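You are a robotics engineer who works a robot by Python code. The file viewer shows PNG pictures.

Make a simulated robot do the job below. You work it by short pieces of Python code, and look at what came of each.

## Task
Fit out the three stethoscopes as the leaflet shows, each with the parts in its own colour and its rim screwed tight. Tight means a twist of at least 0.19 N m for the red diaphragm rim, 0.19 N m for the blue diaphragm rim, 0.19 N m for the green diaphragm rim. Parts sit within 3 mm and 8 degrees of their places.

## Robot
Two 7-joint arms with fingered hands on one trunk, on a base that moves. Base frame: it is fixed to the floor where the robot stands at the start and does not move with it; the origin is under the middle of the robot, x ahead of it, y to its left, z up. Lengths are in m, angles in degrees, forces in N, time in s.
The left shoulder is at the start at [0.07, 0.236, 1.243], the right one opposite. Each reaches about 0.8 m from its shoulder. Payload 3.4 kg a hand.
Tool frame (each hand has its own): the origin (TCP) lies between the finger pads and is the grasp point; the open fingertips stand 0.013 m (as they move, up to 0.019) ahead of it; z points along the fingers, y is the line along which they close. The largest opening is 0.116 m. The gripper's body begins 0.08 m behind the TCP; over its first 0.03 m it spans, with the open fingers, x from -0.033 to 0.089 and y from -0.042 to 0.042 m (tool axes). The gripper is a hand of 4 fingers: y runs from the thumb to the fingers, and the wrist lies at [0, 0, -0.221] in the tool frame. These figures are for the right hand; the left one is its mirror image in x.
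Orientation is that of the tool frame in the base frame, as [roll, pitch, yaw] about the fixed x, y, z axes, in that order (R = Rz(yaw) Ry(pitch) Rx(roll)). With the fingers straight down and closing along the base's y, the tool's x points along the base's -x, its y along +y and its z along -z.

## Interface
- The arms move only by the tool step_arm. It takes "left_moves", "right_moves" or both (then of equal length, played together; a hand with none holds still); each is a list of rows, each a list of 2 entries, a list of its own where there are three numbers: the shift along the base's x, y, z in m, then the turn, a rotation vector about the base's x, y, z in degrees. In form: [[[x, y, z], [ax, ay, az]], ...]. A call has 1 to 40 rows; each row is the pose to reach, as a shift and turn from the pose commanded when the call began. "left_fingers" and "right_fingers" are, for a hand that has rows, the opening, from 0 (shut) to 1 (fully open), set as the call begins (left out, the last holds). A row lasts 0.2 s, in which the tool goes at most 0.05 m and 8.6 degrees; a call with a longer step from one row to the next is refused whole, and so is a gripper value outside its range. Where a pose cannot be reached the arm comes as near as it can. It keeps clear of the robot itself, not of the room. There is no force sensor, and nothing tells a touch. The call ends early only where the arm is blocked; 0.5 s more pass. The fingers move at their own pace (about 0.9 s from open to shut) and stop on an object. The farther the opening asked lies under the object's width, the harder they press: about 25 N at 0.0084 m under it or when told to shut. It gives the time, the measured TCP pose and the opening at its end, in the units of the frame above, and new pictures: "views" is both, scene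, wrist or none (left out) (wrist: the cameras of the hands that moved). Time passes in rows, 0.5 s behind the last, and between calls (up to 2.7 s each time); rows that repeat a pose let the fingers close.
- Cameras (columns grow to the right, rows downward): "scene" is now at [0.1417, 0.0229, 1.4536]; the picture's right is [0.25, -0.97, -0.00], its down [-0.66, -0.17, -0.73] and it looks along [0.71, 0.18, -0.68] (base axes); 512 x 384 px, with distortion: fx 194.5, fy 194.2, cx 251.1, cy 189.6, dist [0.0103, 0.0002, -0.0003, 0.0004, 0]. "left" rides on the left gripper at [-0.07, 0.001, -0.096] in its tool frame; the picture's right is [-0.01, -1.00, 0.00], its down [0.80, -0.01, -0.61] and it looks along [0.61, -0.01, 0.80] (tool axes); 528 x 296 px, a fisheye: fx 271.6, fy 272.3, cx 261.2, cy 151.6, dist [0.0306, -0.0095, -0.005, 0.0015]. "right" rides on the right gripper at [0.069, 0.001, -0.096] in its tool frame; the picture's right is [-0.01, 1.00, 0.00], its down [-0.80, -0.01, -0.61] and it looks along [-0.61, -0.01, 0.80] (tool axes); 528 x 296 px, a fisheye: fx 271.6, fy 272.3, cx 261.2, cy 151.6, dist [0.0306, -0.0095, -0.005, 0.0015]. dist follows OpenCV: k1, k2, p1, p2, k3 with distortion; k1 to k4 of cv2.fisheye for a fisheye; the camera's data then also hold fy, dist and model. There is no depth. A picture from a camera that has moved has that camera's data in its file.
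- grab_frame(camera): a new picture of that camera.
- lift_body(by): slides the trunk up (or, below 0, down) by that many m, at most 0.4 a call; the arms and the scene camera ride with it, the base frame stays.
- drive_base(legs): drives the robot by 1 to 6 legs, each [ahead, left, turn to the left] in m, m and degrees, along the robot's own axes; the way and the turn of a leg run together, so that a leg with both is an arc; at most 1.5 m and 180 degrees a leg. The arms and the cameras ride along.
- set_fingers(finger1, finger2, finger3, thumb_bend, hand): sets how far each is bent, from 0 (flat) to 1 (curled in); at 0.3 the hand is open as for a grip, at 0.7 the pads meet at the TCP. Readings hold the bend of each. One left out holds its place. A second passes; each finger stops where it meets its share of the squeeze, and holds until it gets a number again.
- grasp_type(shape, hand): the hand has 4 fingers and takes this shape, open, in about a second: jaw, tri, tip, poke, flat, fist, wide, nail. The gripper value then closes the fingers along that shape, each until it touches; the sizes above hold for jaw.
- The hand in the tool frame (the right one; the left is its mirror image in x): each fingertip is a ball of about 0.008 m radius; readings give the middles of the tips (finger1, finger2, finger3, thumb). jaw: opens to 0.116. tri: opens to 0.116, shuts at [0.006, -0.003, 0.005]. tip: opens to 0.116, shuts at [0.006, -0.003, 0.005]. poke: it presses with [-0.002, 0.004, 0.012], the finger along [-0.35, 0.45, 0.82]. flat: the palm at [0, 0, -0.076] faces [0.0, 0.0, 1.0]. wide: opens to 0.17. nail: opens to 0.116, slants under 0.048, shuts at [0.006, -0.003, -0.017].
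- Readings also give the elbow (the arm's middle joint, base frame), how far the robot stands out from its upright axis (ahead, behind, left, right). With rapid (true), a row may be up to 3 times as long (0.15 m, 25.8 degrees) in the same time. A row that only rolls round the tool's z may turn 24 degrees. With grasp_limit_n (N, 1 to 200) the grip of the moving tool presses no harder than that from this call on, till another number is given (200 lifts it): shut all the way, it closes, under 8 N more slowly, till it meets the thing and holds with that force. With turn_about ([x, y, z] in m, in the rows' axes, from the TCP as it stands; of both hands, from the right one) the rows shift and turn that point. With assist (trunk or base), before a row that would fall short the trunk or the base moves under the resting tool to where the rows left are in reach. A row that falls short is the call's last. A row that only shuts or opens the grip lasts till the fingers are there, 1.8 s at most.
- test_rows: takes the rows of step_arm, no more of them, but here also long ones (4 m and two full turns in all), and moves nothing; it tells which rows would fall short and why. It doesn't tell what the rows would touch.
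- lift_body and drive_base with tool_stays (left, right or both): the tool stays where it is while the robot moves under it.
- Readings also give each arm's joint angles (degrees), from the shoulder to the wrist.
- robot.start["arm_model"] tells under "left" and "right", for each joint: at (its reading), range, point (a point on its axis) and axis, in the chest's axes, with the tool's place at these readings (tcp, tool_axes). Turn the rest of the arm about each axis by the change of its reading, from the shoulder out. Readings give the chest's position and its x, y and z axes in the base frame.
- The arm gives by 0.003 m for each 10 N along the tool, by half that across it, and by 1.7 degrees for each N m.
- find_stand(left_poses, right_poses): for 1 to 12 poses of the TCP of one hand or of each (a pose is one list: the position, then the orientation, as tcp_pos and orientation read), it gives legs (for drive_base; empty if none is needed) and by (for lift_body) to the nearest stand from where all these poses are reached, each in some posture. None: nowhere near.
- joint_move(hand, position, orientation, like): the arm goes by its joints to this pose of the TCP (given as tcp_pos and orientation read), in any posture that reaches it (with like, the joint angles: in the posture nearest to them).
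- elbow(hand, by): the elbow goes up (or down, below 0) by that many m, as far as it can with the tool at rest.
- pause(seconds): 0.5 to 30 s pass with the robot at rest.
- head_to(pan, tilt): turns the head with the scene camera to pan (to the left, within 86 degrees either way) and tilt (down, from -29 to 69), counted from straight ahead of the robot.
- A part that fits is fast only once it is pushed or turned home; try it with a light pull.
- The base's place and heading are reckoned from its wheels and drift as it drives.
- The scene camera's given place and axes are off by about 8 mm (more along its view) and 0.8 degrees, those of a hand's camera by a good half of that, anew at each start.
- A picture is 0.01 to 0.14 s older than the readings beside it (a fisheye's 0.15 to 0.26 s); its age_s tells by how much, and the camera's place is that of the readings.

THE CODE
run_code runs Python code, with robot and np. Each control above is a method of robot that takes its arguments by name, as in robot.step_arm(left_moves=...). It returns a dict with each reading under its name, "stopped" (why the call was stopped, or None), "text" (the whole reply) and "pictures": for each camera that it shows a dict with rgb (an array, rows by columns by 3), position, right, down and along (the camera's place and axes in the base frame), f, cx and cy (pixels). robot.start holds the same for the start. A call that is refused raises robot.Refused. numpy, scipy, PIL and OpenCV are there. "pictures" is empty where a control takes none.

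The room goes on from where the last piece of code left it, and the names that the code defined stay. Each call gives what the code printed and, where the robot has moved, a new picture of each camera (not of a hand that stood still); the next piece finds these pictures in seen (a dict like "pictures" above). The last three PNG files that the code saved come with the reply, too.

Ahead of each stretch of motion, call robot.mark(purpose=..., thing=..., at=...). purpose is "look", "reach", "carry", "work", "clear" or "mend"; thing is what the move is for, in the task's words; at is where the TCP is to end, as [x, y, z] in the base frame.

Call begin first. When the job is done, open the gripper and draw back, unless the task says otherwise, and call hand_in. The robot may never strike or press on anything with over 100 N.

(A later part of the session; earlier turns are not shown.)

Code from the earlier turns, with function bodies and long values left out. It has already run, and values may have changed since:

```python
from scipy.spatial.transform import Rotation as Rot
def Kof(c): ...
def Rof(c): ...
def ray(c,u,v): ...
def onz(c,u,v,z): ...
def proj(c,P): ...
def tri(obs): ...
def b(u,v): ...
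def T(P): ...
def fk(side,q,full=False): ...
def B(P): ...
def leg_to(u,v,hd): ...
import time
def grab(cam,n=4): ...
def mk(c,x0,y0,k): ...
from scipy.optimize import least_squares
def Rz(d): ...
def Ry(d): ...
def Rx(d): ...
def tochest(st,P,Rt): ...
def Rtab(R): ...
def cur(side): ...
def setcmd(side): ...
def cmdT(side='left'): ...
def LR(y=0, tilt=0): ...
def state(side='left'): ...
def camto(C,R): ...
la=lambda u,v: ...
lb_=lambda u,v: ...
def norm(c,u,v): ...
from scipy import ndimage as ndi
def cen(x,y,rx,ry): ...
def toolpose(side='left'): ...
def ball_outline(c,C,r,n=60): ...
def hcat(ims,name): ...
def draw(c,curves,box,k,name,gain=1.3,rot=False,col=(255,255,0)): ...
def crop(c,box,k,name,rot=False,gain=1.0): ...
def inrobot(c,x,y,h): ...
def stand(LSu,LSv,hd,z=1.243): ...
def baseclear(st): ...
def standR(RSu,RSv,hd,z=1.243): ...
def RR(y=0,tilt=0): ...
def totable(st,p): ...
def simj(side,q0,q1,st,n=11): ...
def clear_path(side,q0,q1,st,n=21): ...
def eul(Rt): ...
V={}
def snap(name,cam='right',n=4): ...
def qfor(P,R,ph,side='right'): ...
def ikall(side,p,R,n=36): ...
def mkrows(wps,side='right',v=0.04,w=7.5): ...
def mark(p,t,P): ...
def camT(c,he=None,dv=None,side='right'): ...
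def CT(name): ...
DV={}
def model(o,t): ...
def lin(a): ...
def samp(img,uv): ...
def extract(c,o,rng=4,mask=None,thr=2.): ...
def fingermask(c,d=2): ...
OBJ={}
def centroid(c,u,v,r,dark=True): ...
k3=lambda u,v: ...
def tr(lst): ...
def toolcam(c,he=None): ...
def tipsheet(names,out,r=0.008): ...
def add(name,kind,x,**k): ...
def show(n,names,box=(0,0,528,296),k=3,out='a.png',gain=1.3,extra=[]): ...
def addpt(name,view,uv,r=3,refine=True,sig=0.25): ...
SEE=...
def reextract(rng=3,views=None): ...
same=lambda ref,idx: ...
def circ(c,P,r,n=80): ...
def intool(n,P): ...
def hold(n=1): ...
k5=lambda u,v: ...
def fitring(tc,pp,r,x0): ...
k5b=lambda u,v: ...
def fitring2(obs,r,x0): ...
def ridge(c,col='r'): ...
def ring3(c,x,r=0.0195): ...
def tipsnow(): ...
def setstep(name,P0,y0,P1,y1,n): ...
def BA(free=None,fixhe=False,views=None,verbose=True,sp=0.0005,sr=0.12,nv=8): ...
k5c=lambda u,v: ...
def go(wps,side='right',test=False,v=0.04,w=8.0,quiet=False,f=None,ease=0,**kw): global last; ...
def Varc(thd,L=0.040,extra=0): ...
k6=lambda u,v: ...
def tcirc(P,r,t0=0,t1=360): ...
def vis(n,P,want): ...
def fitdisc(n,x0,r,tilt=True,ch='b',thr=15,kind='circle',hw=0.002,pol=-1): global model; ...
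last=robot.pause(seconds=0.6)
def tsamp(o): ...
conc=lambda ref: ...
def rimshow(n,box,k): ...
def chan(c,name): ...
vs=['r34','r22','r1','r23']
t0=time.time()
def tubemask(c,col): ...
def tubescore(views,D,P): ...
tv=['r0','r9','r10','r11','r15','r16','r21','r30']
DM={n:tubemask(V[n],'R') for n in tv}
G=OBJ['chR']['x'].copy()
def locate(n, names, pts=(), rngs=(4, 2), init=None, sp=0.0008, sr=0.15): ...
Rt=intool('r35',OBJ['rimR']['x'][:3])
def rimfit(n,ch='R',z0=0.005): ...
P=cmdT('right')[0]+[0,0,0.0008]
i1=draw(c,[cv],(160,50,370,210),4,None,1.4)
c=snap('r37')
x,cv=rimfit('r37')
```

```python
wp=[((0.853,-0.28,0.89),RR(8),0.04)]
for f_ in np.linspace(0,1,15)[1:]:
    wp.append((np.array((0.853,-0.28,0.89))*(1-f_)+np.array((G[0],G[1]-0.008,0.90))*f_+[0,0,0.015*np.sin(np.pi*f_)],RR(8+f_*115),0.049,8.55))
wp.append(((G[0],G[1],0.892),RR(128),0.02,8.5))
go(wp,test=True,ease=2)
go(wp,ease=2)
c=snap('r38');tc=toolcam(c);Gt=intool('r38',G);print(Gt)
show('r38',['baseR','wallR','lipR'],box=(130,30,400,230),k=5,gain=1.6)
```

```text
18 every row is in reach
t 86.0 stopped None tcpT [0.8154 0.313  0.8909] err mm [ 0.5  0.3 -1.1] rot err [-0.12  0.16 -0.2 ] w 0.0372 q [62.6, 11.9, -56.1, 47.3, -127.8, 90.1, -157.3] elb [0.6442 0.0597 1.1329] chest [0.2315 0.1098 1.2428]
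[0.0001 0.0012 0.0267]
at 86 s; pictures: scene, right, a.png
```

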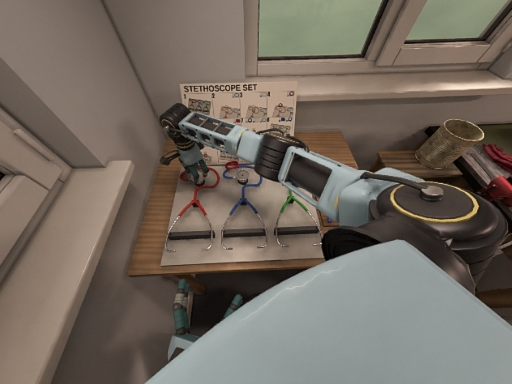

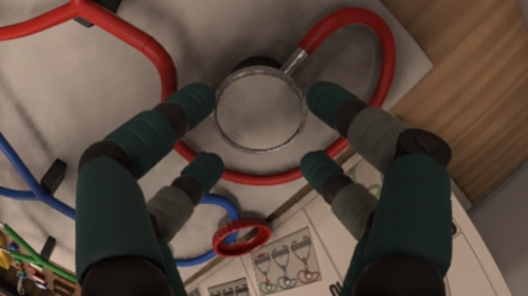

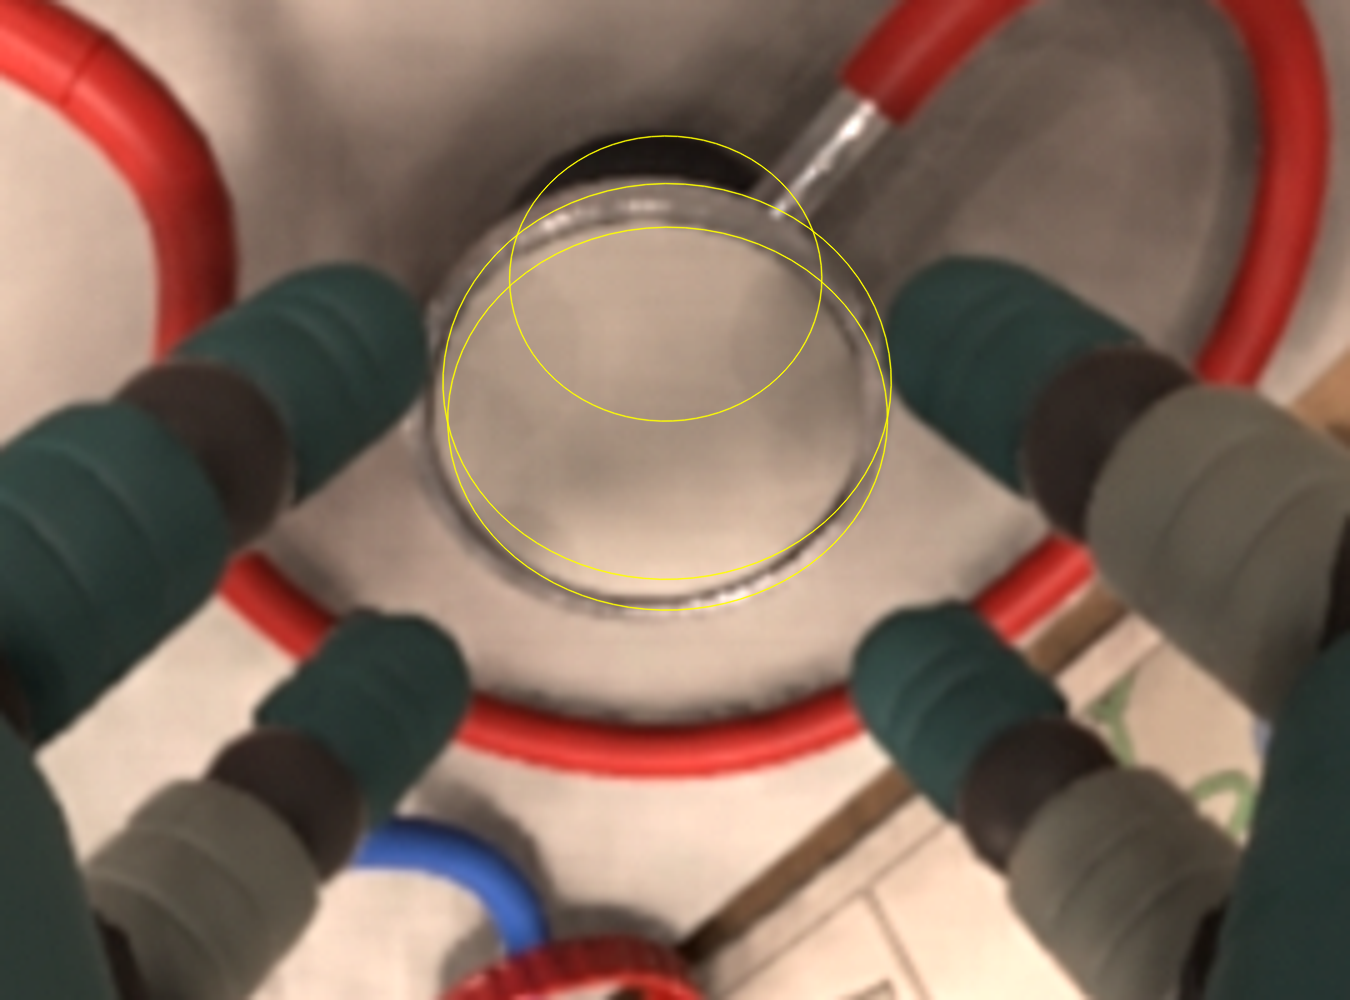

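```python
c=snap('r38',n=8);L4=snap('l9','left',6);S4=snap('s3','scene',6)
crop(c,(180,185,320,296),10,'a.png',gain=1.5)
crop(L4,(190,10,300,70),12,'b.png',gain=1.5)
crop(S4,(200,145,270,200),16,'c.png',gain=1.4)
print(onz(CT('r38'),242,236,0.845))
```

```text
[0.8826 0.1925 0.845 ]
at 86 s; pictures: a.png, b.png, c.png
```

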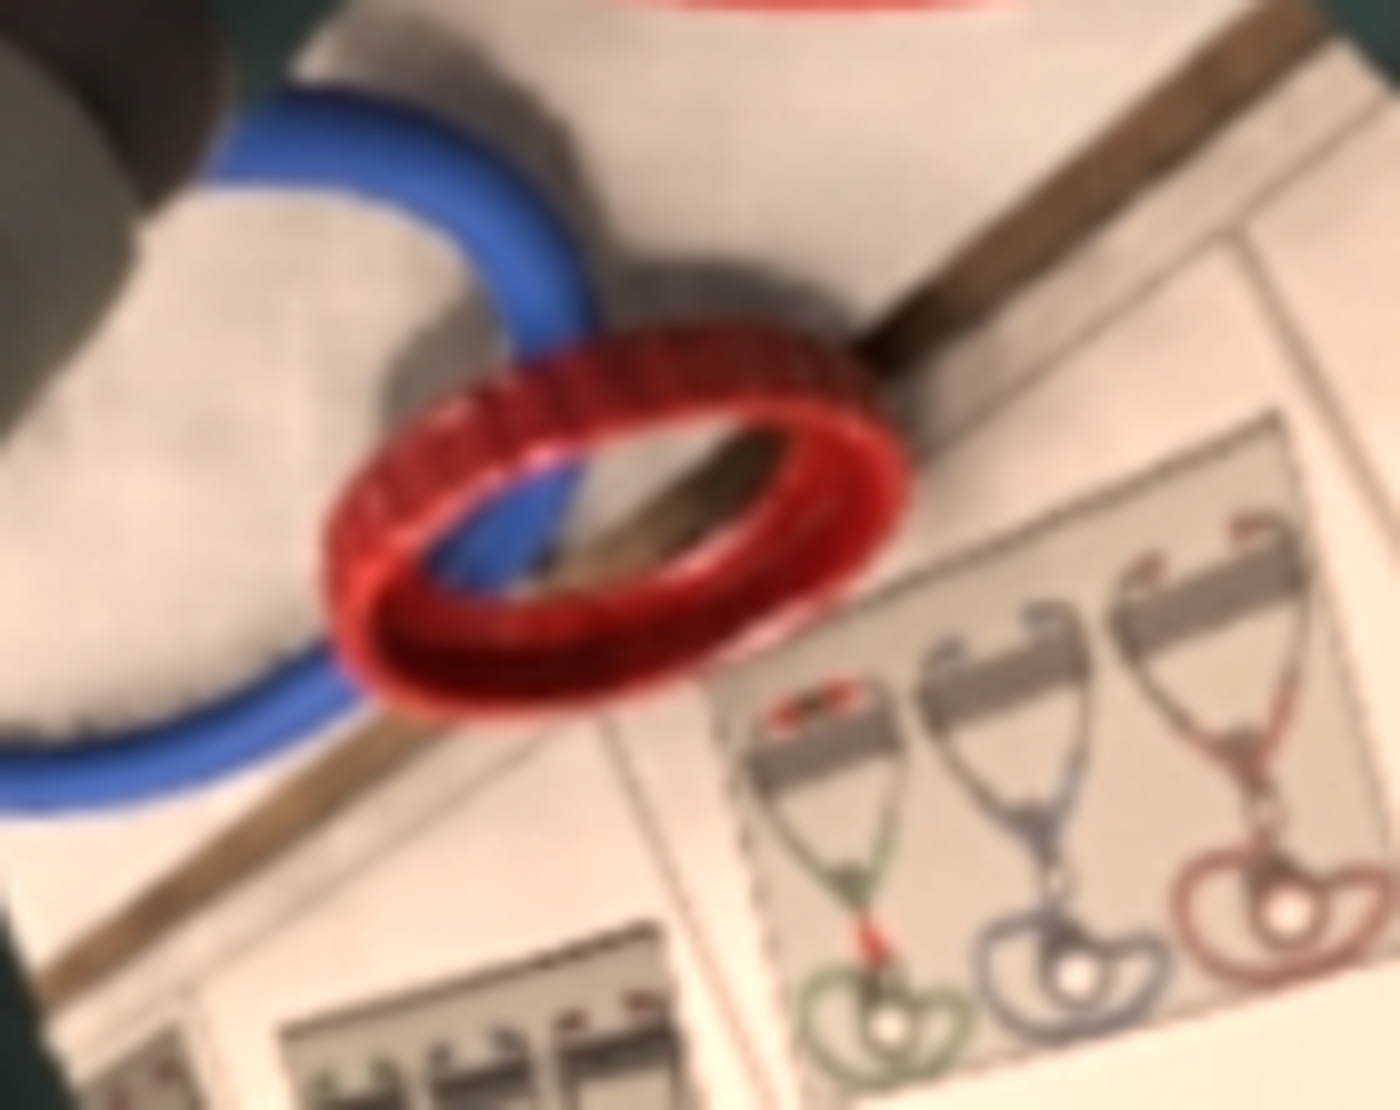

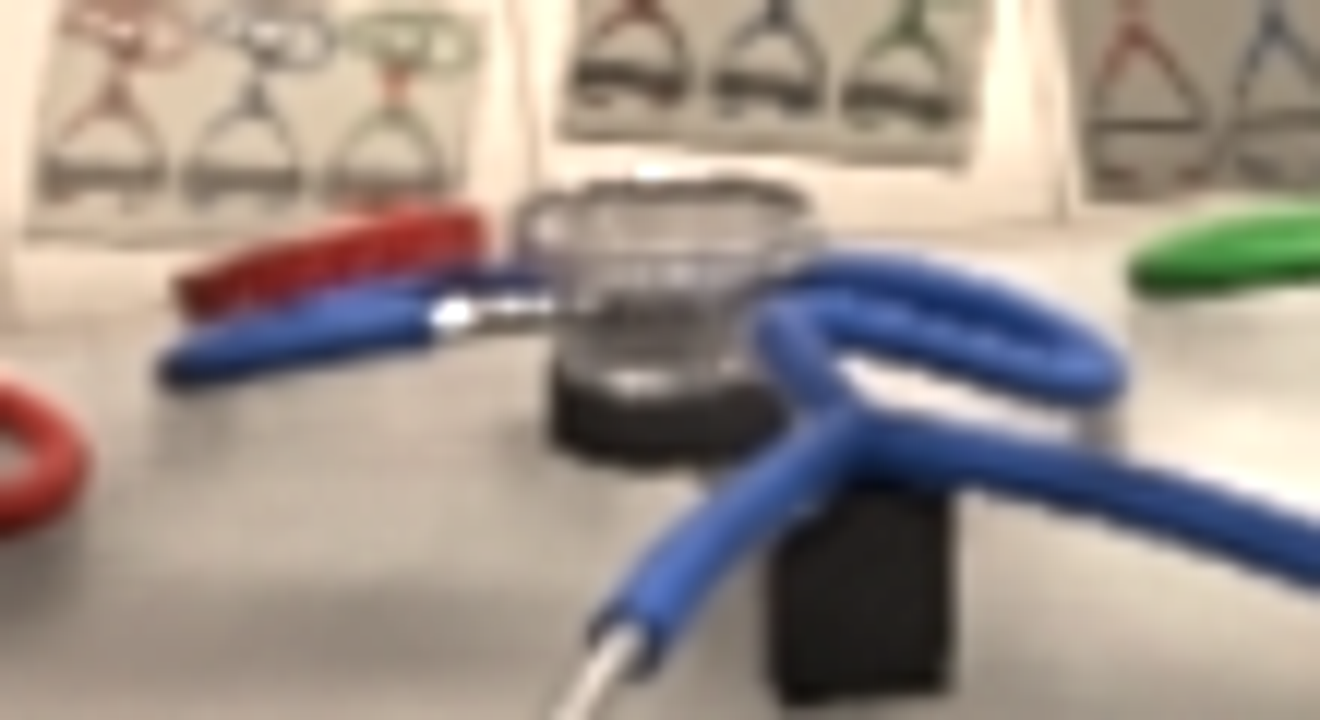

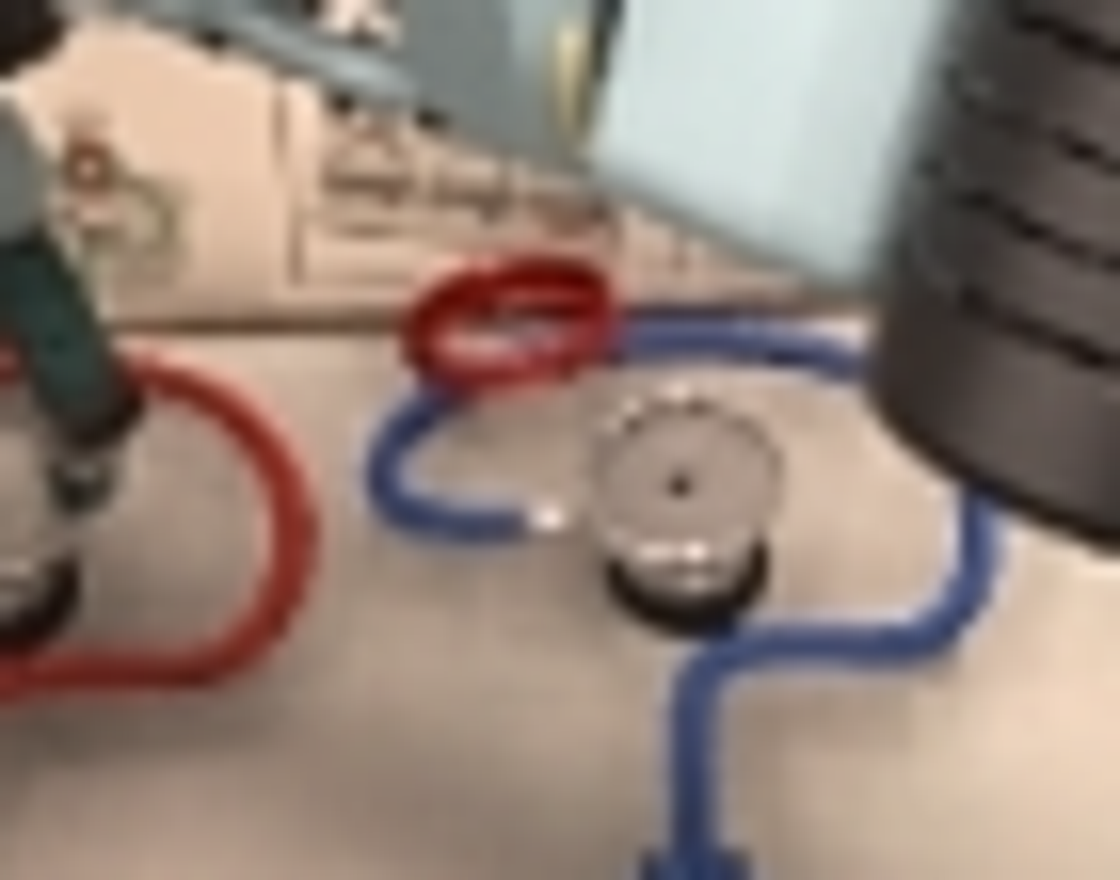

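```python
k10=lambda u,v:(180+(u+.5)/10-.5,185+(v+.5)/10-.5)
pr=np.array([k10(*p) for p in [(358,615),(378,682),(450,713),(550,706),(680,660),(800,592),(880,528),(898,470),(860,422),(790,402),(700,407),(600,437),(500,485),(410,548)]])
# align this view on the red chest piece first
for n in ('baseR','wallR','lipR'): OBJ[n+'2']=dict(OBJ[n],arc=(105,160))
OBJ['lipR2']['arc']=(60,300);OBJ['lipR2']['x']=OBJ['lipR']['x'].copy()
add('diaRed','circle',[G[0],G[1]+0.0003,0.8684,0.0219],ch='g',pol=-1,thr=2)
locate('r38',['baseR2','wallR2','diaRed'],rngs=(5,2))
show('r38',['baseR2','wallR2','diaRed'],box=(180,40,350,170),k=6,gain=1.6,out='b.png')
for x0 in ([0.885,0.19,0.85,-0.25,0.25],[0.885,0.19,0.85,0.9,-0.9]):
    x,e=fitring2([(CT('r38'),pr)],0.0262,np.array(x0));nr=Rot.from_rotvec([x[3],x[4],0]).as_matrix()[:,2];print(x[:3],nr,np.degrees(np.arccos(nr[2])),e)
```

```text
r38 dv [1.6 1.1 0.9] [ 0.01 -0.11  0.08] {'baseR2': 24, 'wallR2': 24, 'diaRed': 46}
[0.8873 0.1913 0.8496] [0.3831 0.1153 0.9165] 23.585693958026962 0.3284373868427395
[0.8875 0.191  0.8493] [-0.3819 -0.118  -0.9166] 156.43730140087368 0.3296242466580353
at 86 s; pictures: b.png
```

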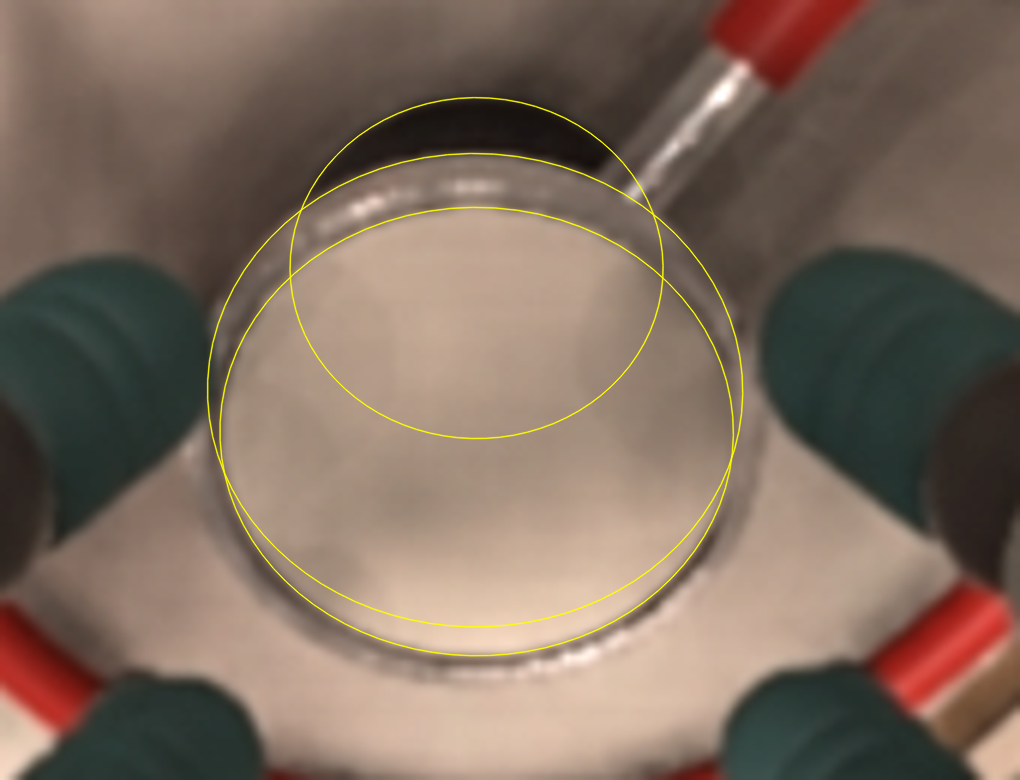

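```python
SEE['r38']=['baseR2','wallR2','diaRed']
for n in ('baseR2','wallR2'):
    OBJ[n]['prior']=(lambda ref:(lambda x,ob:(x-ob[ref]['x'])/5e-5))(n[:-1]);OBJ[n]['x']=OBJ[n[:-1]]['x'].copy()
OBJ['diaRed']['prior']=lambda x,ob:np.r_[(x[:2]-ob['chR']['x'][:2])/4e-4,(x[2]-ob['lipR']['x'][2])/4e-4,(x[3]-0.0219)/1e-4]
SEE['r33']=['baseR','wallR','diaRed'];DV['r33']=DV['r32'].copy();SEE['r35']=['rimR','rimRo','rimRb','diaR']
reextract(2,['r38','r33','r35']);BA(verbose=False);reextract(1.5,['r38','r33']);BA(nv=3)
G=OBJ['chR']['x'].copy();GB=OBJ['chB']['x'].copy();GG=OBJ['chG']['x'].copy()
tvb=['r0','r1','r9','r10','r11','r15','r16','r21','r30','r38'];DMB={n:tubemask(V[n],'B') for n in tvb}
tubeB=[]
for an in range(-10,100,10):
    rr,zz=np.meshgrid(np.arange(0.045,0.095,0.0004),np.arange(0.828,0.862,0.0004));P=np.stack([GB[0]+rr.ravel()*np.cos(np.radians(an)),GB[1]+rr.ravel()*np.sin(np.radians(an)),zz.ravel()],1);sc=tubescore(tvb,DMB,P);i=sc.argmax();print(an,P[i],round(sc.max(),1));tubeB.append(P[i])
tubeB=np.array(tubeB)
x,e=fitring2([(CT('r38'),pr)],0.0262,np.array([0.885,0.19,0.85,-0.1,0.4]));nr=Rot.from_rotvec([x[3],x[4],0]).as_matrix()[:,2];print(x[:3],nr,e);rimx=x
```

```text
HE mm/deg [ 0.17 -0.08  0.21] [-0.08  0.03  0.38] sd [0.32 0.48 0.64] [0.09 0.07 0.06] left [ 0. -0. -0.] [-0.  0.  0.] cost 199.0
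  r34 [-0.32 -0.25 -0.37] [ 0.12 -0.01  0.16]
  r35 [ 0.42 -0.24 -0.25] [-0.04 -0.09 -0.  ]
  r38 [ 0.54  0.48 -0.05] [ 0.06 -0.05  0.05]
  baseR [0.8143 0.3122 0.8303 0.0197] sd [0.3 0.3 1. ] {'r30': 0.2, 'r10': 0.32, 'r31': 0.24, 'r32': 0.17, 'r33': 0.18}
  baseR2 [0.8143 0.3122 0.8303 0.0197] sd [0.3 0.3 1. ] {'r38': 0.12}
  chB [0.8143 0.1443 0.8649] sd [0.3 0.4 0.8] {'r0': 0.04, 'r1': 0.12, 'r2': 0.18, 'r9': 0.07, 'r10': 0.03, 'r11': 0.01, 'r12': 0.12, 'r15': 0.16, 'r21': 0.15, 'r16': 0.08, 'r30': 0.05}
  chG [ 0.8139 -0.0237  0.865 ] sd [0.3 0.4 0.8] {'r0': 0.08, 'r1': 0.02, 'r2': 0.05}
  chR [0.8143 0.3123 0.8646] sd [0.3 0.3 0.8] {'r0': 0.17, 'r9': 0.1, 'r10': 0.2, 'r11': 0.05, 'r12': 0.04, 'r15': 0.16, 'r21': 0.09, 'r16': 0.03}
  diaL [ 0.7959 -0.1595  0.8398  0.022 ] sd [0.3 0.3 0.8] {'r0': 0.23, 'r1': 0.19, 'r2': 0.1, 'r3': 0.1, 'r22': 0.14, 'r23': 0.25}
  diaM [ 0.796  -0.2255  0.8398  0.022 ] sd [0.3 0.4 0.8] {'r0': 0.21, 'r1': 0.1, 'r3': 0.09}
  diaR [ 0.796  -0.2913  0.8398  0.022 ] sd [0.4 0.4 0.8] {'r3': 0.15, 'r34': 0.21, 'r35': 0.18}
  diaRed [0.8142 0.3126 0.8674 0.0218] sd [0.3 0.3 0.8] {'r38': 0.23, 'r33': 0.33}
  gasL [ 0.7354 -0.1596  0.8396  0.0195] sd [0.3 0.3 0.8] {'r1': 0.17, 'r2': 0.19, 'r3': 0.17, 'r4': 0.38}
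  gasM [ 0.7358 -0.2253  0.8396  0.0195] sd [0.4 0.4 0.8] {'r2': 0.23, 'r22': 0.74}
  gasR [ 0.736  -0.2912  0.8396  0.0195] sd [0.4 0.5 0.8] {'r2': 0.18, 'r3': 0.08}
  lipR [0.8143 0.3123 0.8675 0.0224] sd [0.3 0.3 0.9] {'r21': 0.42, 'r30': 0.3, 'r31': 0.23, 'r32': 0.54}
  rimB [ 0.8536 -0.1597  0.8361  0.0186] sd [0.3 0.3 0.8] {'r1': 0.17, 'r22': 0.22, 'r23': 0.21, 'r34': 0.36}
  rimBo [ 0.8536 -0.1597  0.8365  0.0273] sd [0.3 0.3 0.9] {'r22': 0.35}
  rimG [ 0.8538 -0.2254  0.836   0.0188] sd [0.3 0.4 0.8] {'r1': 0.14, 'r22': 0.24, 'r23': 0.23}
  rimR [ 0.854  -0.2913  0.8361  0.0187] sd [0.4 0.4 0.8] {'r22': 0.67, 'r23': 0.37, 'r34': 0.54, 'r35': 0.54}
  rimRb [ 0.854  -0.2913  0.827   0.0273] sd [0.4 0.4 1. ] {'r34': 0.45, 'r35': 0.6}
  rimRo [ 0.854  -0.2913  0.8367  0.0271] sd [0.4 0.4 0.8] {'r34': 0.16, 'r35': 0.45}
  tagB [ 0.6842 -0.2854  0.8407  0.8785  0.0123  0.0067] sd [0.5 0.5 0.8] {'r2': 0.08}
  tagG [ 0.6793 -0.1595  0.8407 -0.0007  0.0123  0.0067] sd [0.4 0.3 0.8] {'r1': 0.66, 'r2': 0.11, 'r3': 0.15, 'r4': 0.1, 'r22': 0.06, 'r23': 0.12}
  tagR [ 0.6802 -0.2388  0.8407  0.0349  0.0123  0.0067] sd [0.5 0.4 0.8] {'r2': 0.08}
  wallR [0.8143 0.3123 0.8598 0.0241] sd [0.3 0.3 0.9] {'r21': 0.14, 'r30': 0.1, 'r10': 0.49, 'r9': 0.1, 'r31': 0.14, 'r32': 0.12, 'r33': 0.14}
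  wallR2 [0.8143 0.3123 0.8598 0.0241] sd [0.3 0.3 0.9] {'r38': 0.12}
-10 [0.8831 0.1322 0.8356] 6.3
0 [0.8837 0.1443 0.8368] 5.6
10 [0.8838 0.1566 0.8368] 4.9
20 [0.8829 0.1693 0.8364] 4.6
30 [0.8803 0.1824 0.836 ] 4.0
40 [0.8745 0.1948 0.836 ] 4.4
50 [0.8661 0.2061 0.836 ] 5.8
60 [0.8552 0.2152 0.8384] 6.4
70 [0.8415 0.2189 0.8416] 7.5
80 [0.8269 0.2154 0.846 ] 7.3
90 [0.8143 0.1937 0.8532] 6.7
[0.8864 0.1909 0.848 ] [0.385  0.1129 0.916 ] 0.3283104290318715
at 86 s; pictures: none, as the robot has not moved
```

```python
import inspect
print(cmdT('right'))
print(last.keys())
```

```text
(array([0.815 , 0.3127, 0.892 ]), array([[-0.6157,  0.788 ,  0.    ],
       [ 0.788 ,  0.6157,  0.    ],
       [ 0.    ,  0.    , -1.    ]]))
dict_keys(['stopped', 'text', 'time_s', 'left_tcp_pos', 'left_orientation', 'left_gripper_width', 'left_shape', 'left_bend', 'left_fingertips', 'left_joint angles', 'left_elbow', 'right_tcp_pos', 'right_orientation', 'right_gripper_width', 'right_shape', 'right_bend', 'right_fingertips', 'right_joint angles', 'right_elbow', "right joints allow a turn about the tool's z of", 'trunk travel left (down, up)', 'robot x, y, heading', 'stands out', 'chest position', 'chest axes', 'head pan, tilt', 'pictures'])
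at 86 s; pictures: none, as the robot has not moved
```

```python
c=snap('r39');crop(c,(0,0,528,296),3,'a.png',gain=1.3)
s=snap('s4','scene');crop(s,(0,0,512,384),3,'b.png',gain=1.0)
print(last['text'])
print(rimx)
```

```text
time_s: 86.0
left_tcp_pos: [0.341, 0.3207, 0.9382]
left_orientation: [179.1, 85.1, 177.0]
left_gripper_width: 0.116
left_shape: jaw
left_bend: [0.3, 0.3, 0.3, 0.3]
left_fingertips: [[-0.0191, 0.0656, 0.0046], [0.0192, 0.066, 0.004], [0.0191, -0.0658, 0.0049], [-0.019, -0.0658, 0.0051]]
left_joint angles: [-63.5, 18.6, -22.2, 130.5, -60.0, 25.8, 132.3]
left_elbow: [-0.1376, 0.2607, 1.1028]
right_tcp_pos: [0.7111, 0.5072, 0.8909]
right_orientation: [-179.8, 0.0, 142.3]
right_gripper_width: 0.0372
right_shape: jaw
right_bend: [0.57, 0.57, 0.57, 0.57]
right_fingertips: [[0.0187, 0.0271, 0.0055], [-0.0189, 0.0275, 0.0045], [-0.0196, -0.0269, 0.0053], [0.0191, -0.0277, 0.0048]]
right_joint angles: [62.6, 11.9, -56.1, 47.3, -127.8, 90.1, -157.3]
right_elbow: [0.6087, 0.2191, 1.1329]
right joints allow a turn about the tool's z of: [340.0, -10.0]
trunk travel left (down, up): [-0.75, 0.19]
robot x, y, heading: [0.1927, 0.1608, 47.9]
stands out: [0.664, 0.263, 0.379, 0.346]
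chest position: [0.1966, 0.1643, 1.2428]
chest axes: [[0.6718, 0.7408, -0.0015], [-0.7408, 0.6718, 0.0], [0.001, 0.0011, 1.0]]
head pan, tilt: [-35.9, 55.1]
[ 0.8864  0.1909  0.848  -0.1161  0.3962]
at 86 s; pictures: a.png, b.png
```

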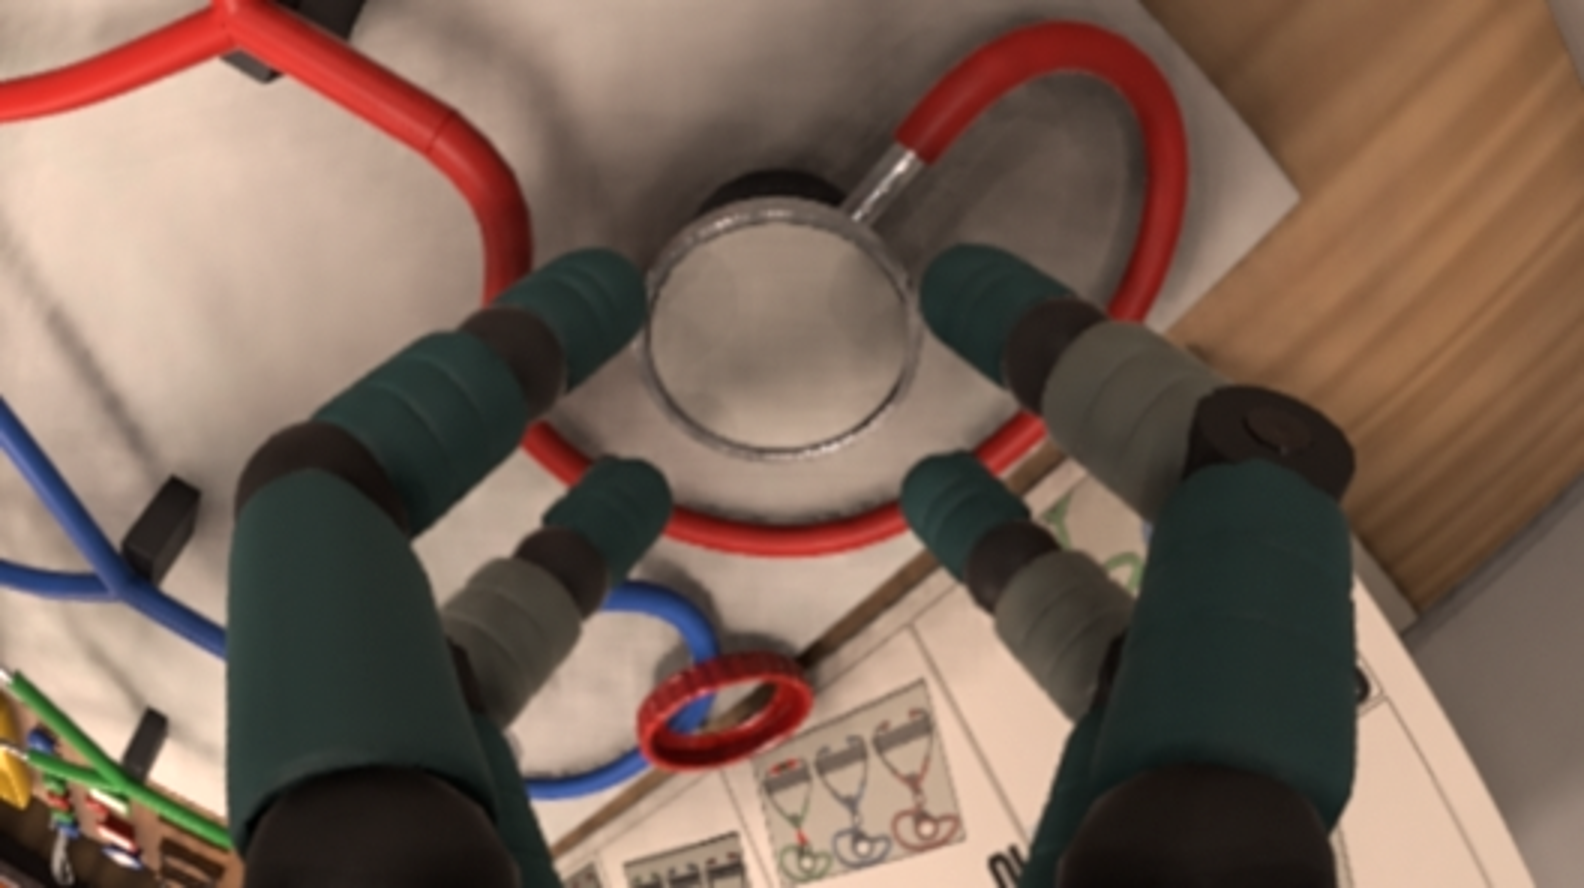

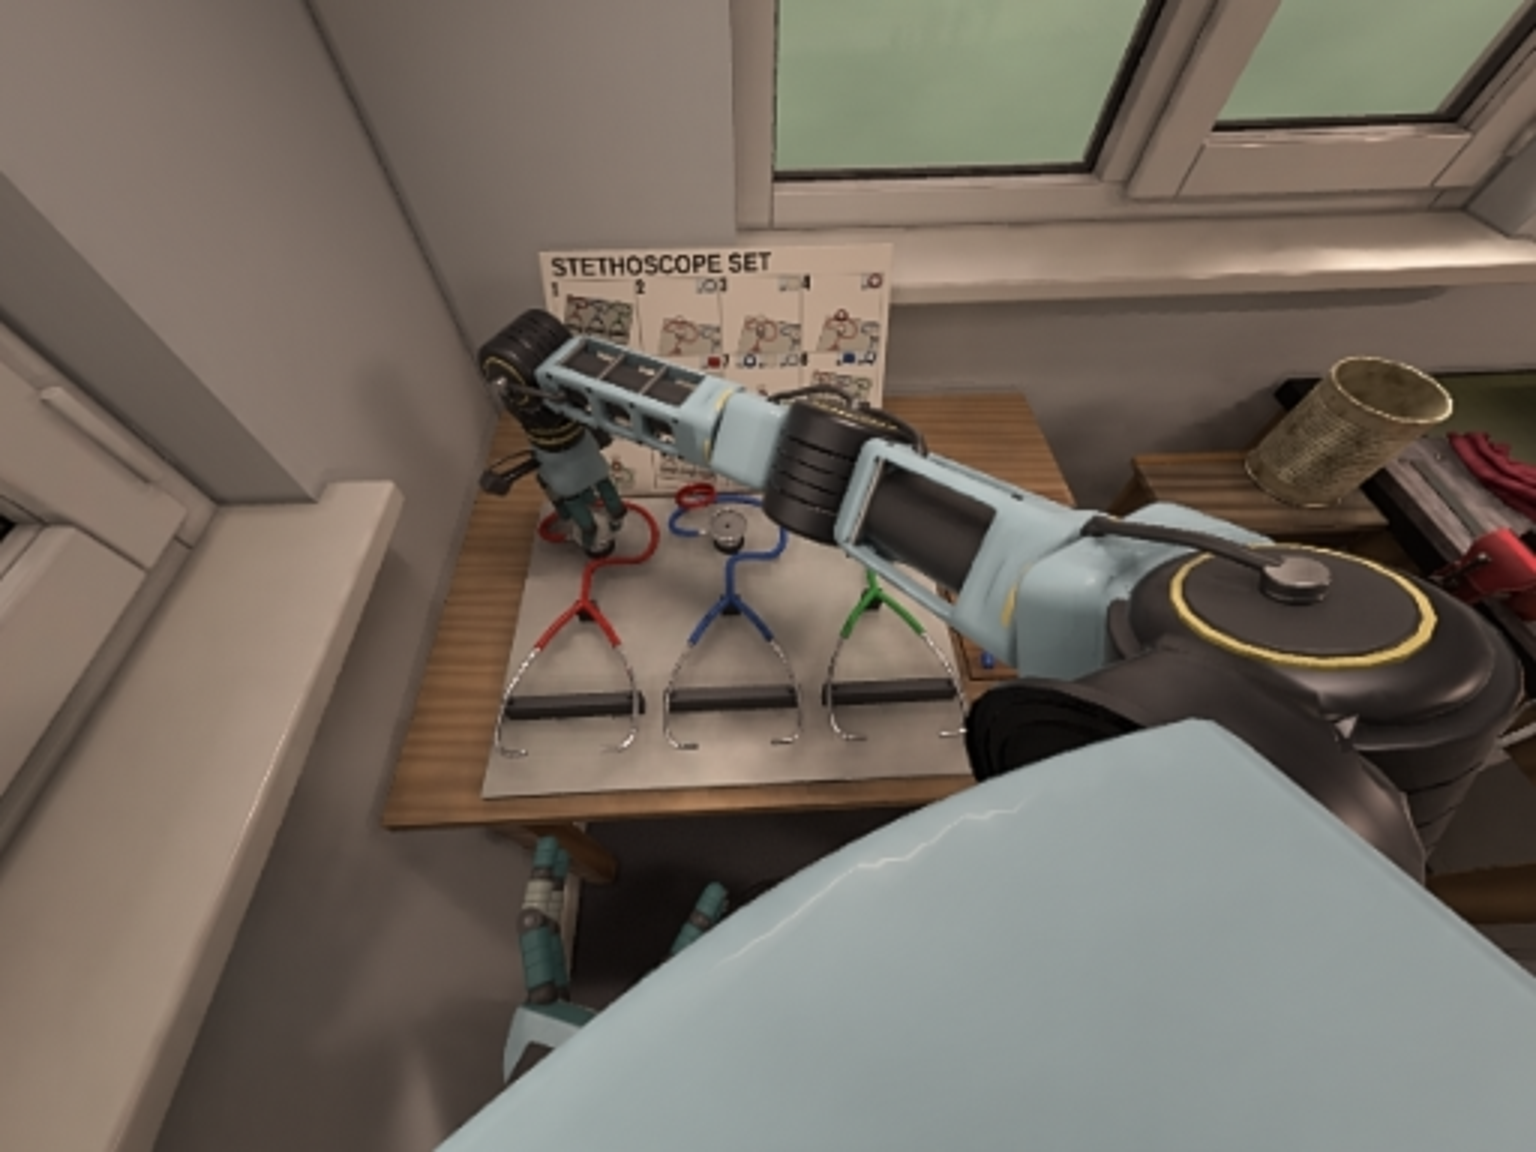

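```python
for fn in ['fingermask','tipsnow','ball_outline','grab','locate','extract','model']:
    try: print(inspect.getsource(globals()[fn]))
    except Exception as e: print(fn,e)
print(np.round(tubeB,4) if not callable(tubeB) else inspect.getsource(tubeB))
go([((0.865,0.21,0.90),RR(90)),((0.868,0.21,0.846),RR(90))],test=True)
l=snap('l10','left');crop(l,(0,0,528,296),3,'a.png',gain=1.3)
```

```text
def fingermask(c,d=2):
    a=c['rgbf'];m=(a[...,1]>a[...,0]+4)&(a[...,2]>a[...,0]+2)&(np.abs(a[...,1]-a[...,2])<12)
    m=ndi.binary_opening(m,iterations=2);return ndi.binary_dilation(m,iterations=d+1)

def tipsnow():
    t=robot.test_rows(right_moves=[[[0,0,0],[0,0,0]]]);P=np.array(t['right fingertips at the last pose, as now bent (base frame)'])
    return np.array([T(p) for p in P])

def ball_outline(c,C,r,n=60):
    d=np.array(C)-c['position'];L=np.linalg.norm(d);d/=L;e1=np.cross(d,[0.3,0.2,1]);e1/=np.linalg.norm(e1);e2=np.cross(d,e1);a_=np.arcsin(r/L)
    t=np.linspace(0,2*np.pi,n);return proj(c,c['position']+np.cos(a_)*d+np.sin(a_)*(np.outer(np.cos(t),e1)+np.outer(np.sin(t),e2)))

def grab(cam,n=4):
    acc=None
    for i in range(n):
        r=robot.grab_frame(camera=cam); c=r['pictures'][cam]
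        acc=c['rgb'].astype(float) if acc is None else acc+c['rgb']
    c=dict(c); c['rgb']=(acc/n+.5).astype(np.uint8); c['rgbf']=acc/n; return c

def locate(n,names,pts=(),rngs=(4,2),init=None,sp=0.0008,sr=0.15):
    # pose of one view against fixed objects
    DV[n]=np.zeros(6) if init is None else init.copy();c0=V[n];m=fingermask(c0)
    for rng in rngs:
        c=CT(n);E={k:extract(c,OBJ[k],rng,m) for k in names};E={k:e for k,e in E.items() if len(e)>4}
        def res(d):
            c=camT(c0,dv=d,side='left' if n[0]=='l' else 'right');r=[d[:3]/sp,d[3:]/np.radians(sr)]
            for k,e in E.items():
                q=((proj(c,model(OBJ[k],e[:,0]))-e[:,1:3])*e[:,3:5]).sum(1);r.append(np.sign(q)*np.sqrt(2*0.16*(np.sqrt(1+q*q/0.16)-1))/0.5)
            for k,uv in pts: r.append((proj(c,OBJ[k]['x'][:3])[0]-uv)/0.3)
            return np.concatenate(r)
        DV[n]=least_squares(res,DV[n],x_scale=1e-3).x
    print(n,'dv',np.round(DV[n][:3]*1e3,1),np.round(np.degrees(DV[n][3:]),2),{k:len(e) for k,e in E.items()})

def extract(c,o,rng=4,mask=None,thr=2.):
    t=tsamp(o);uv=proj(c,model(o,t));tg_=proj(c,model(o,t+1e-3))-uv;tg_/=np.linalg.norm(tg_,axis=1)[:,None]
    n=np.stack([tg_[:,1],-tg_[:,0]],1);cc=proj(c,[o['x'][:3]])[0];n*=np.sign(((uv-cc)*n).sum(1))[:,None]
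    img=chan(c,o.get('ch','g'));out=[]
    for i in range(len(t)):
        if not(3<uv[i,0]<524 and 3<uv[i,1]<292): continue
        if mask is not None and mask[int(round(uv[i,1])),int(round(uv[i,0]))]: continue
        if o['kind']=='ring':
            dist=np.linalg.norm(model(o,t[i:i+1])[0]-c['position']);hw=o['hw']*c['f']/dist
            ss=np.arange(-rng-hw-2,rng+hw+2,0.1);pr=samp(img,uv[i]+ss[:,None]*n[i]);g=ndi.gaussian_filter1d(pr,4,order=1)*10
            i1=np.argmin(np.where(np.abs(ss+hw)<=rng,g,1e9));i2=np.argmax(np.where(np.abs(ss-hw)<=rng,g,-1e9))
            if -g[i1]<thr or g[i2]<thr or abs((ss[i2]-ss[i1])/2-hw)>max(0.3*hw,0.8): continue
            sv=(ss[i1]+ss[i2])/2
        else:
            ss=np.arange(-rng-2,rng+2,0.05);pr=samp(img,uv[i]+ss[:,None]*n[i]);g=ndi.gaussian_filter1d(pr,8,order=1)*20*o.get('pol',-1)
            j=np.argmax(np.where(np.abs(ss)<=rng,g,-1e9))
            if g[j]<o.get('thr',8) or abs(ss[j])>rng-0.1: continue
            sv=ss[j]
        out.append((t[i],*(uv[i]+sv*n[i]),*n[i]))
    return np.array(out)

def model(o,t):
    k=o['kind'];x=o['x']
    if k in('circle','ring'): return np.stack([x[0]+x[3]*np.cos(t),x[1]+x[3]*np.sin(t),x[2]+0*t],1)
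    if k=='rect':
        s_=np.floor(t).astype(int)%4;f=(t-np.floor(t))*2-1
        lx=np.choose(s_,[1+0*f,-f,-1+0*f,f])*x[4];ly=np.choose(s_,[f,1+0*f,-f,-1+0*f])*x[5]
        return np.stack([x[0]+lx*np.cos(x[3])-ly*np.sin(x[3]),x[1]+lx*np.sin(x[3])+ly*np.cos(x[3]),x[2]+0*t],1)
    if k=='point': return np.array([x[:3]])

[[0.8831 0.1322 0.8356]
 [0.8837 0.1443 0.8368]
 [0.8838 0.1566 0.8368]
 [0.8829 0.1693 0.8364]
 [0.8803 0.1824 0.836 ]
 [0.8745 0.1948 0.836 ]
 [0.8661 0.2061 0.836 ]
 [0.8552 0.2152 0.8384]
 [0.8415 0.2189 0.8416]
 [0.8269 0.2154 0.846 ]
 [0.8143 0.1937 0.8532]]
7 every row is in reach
at 86 s; pictures: scene, a.png
```

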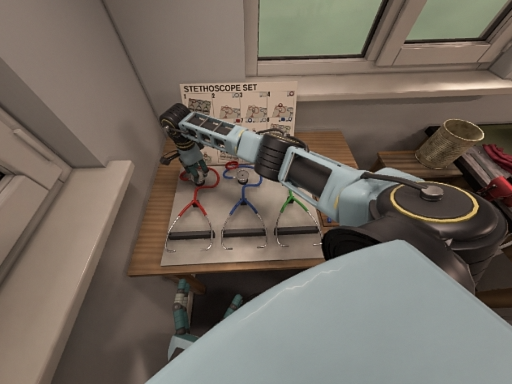

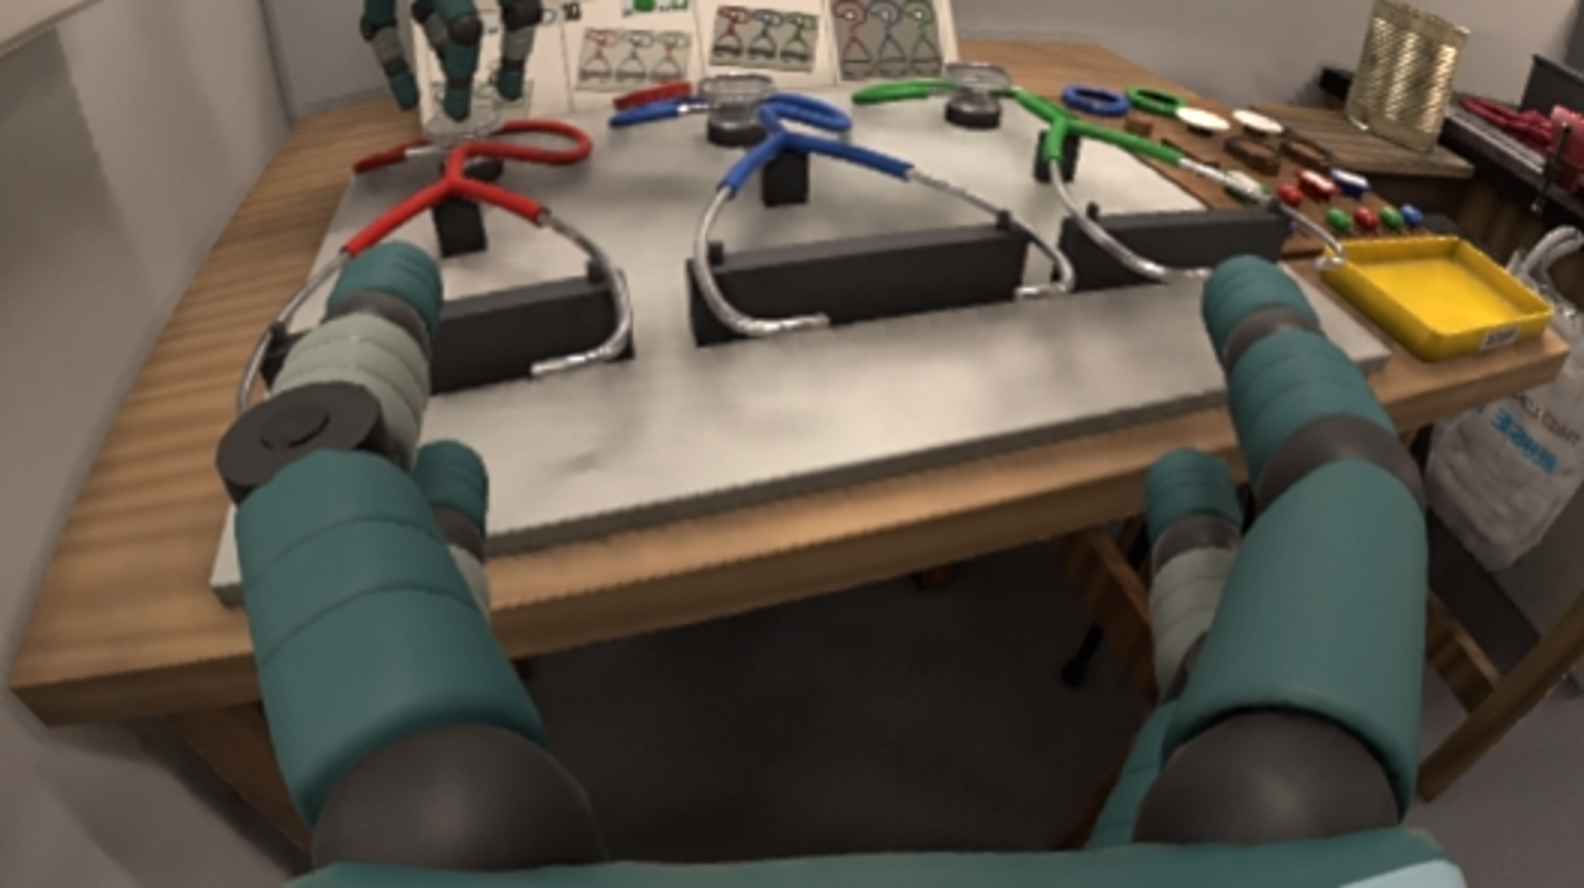

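```python
mark('mend','red diaphragm rim',(0.868,0.21,0.846))
go([((0.85,0.235,0.905),RR(90))],ease=1)
last=robot.grasp_type(shape='nail',hand='right')
print(last['right_fingertips'],last['right_bend'],last['right_gripper_width'],last['right_shape'])
go([((0.865,0.215,0.885),RR(90),0.006)],f=0.034/0.116,grasp_limit_n=10,ease=2)
print(last['right_fingertips'],last['right_bend'],last['right_gripper_width'])
c=snap('r40');crop(c,(0,0,528,296),3,'a.png',gain=1.3)
l=snap('l11','left');crop(l,(150,0,300,80),8,'b.png',gain=1.3)
```

```text
t 87.4 stopped None tcpT [0.8506 0.2345 0.9044] err mm [ 0.6 -0.5 -0.6] rot err [ 0.1 -0.  -0.1] w 0.0372 q [56.3, 24.3, -47.0, 60.4, -129.9, 95.3, -124.4] elb [ 0.66   -0.0023  1.1161] chest [0.2307 0.1093 1.2425]
[[0.0187, 0.0642, 0.006], [-0.0186, 0.0623, 0.0062], [-0.0188, -0.0637, 0.0047], [0.0196, -0.0646, 0.005]] [0.31, 0.33, 0.31, 0.29] 0.1154 nail
t 90.8 stopped None tcpT [0.8644 0.2147 0.8835] err mm [-0.6 -0.3 -1.5] rot err [-0. -0.  0.] w 0.034 q [55.3, 25.9, -47.3, 57.4, -129.5, 92.1, -127.9] elb [ 0.6593 -0.012   1.1143] chest [0.2307 0.1094 1.2425]
[[0.0197, 0.0244, -0.0173], [-0.0191, 0.0245, -0.0168], [-0.0188, -0.0254, -0.0172], [0.0192, -0.0246, -0.0178]] [0.62, 0.62, 0.62, 0.48] 0.034
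at 91 s; pictures: scene, right, a.png, b.png
```

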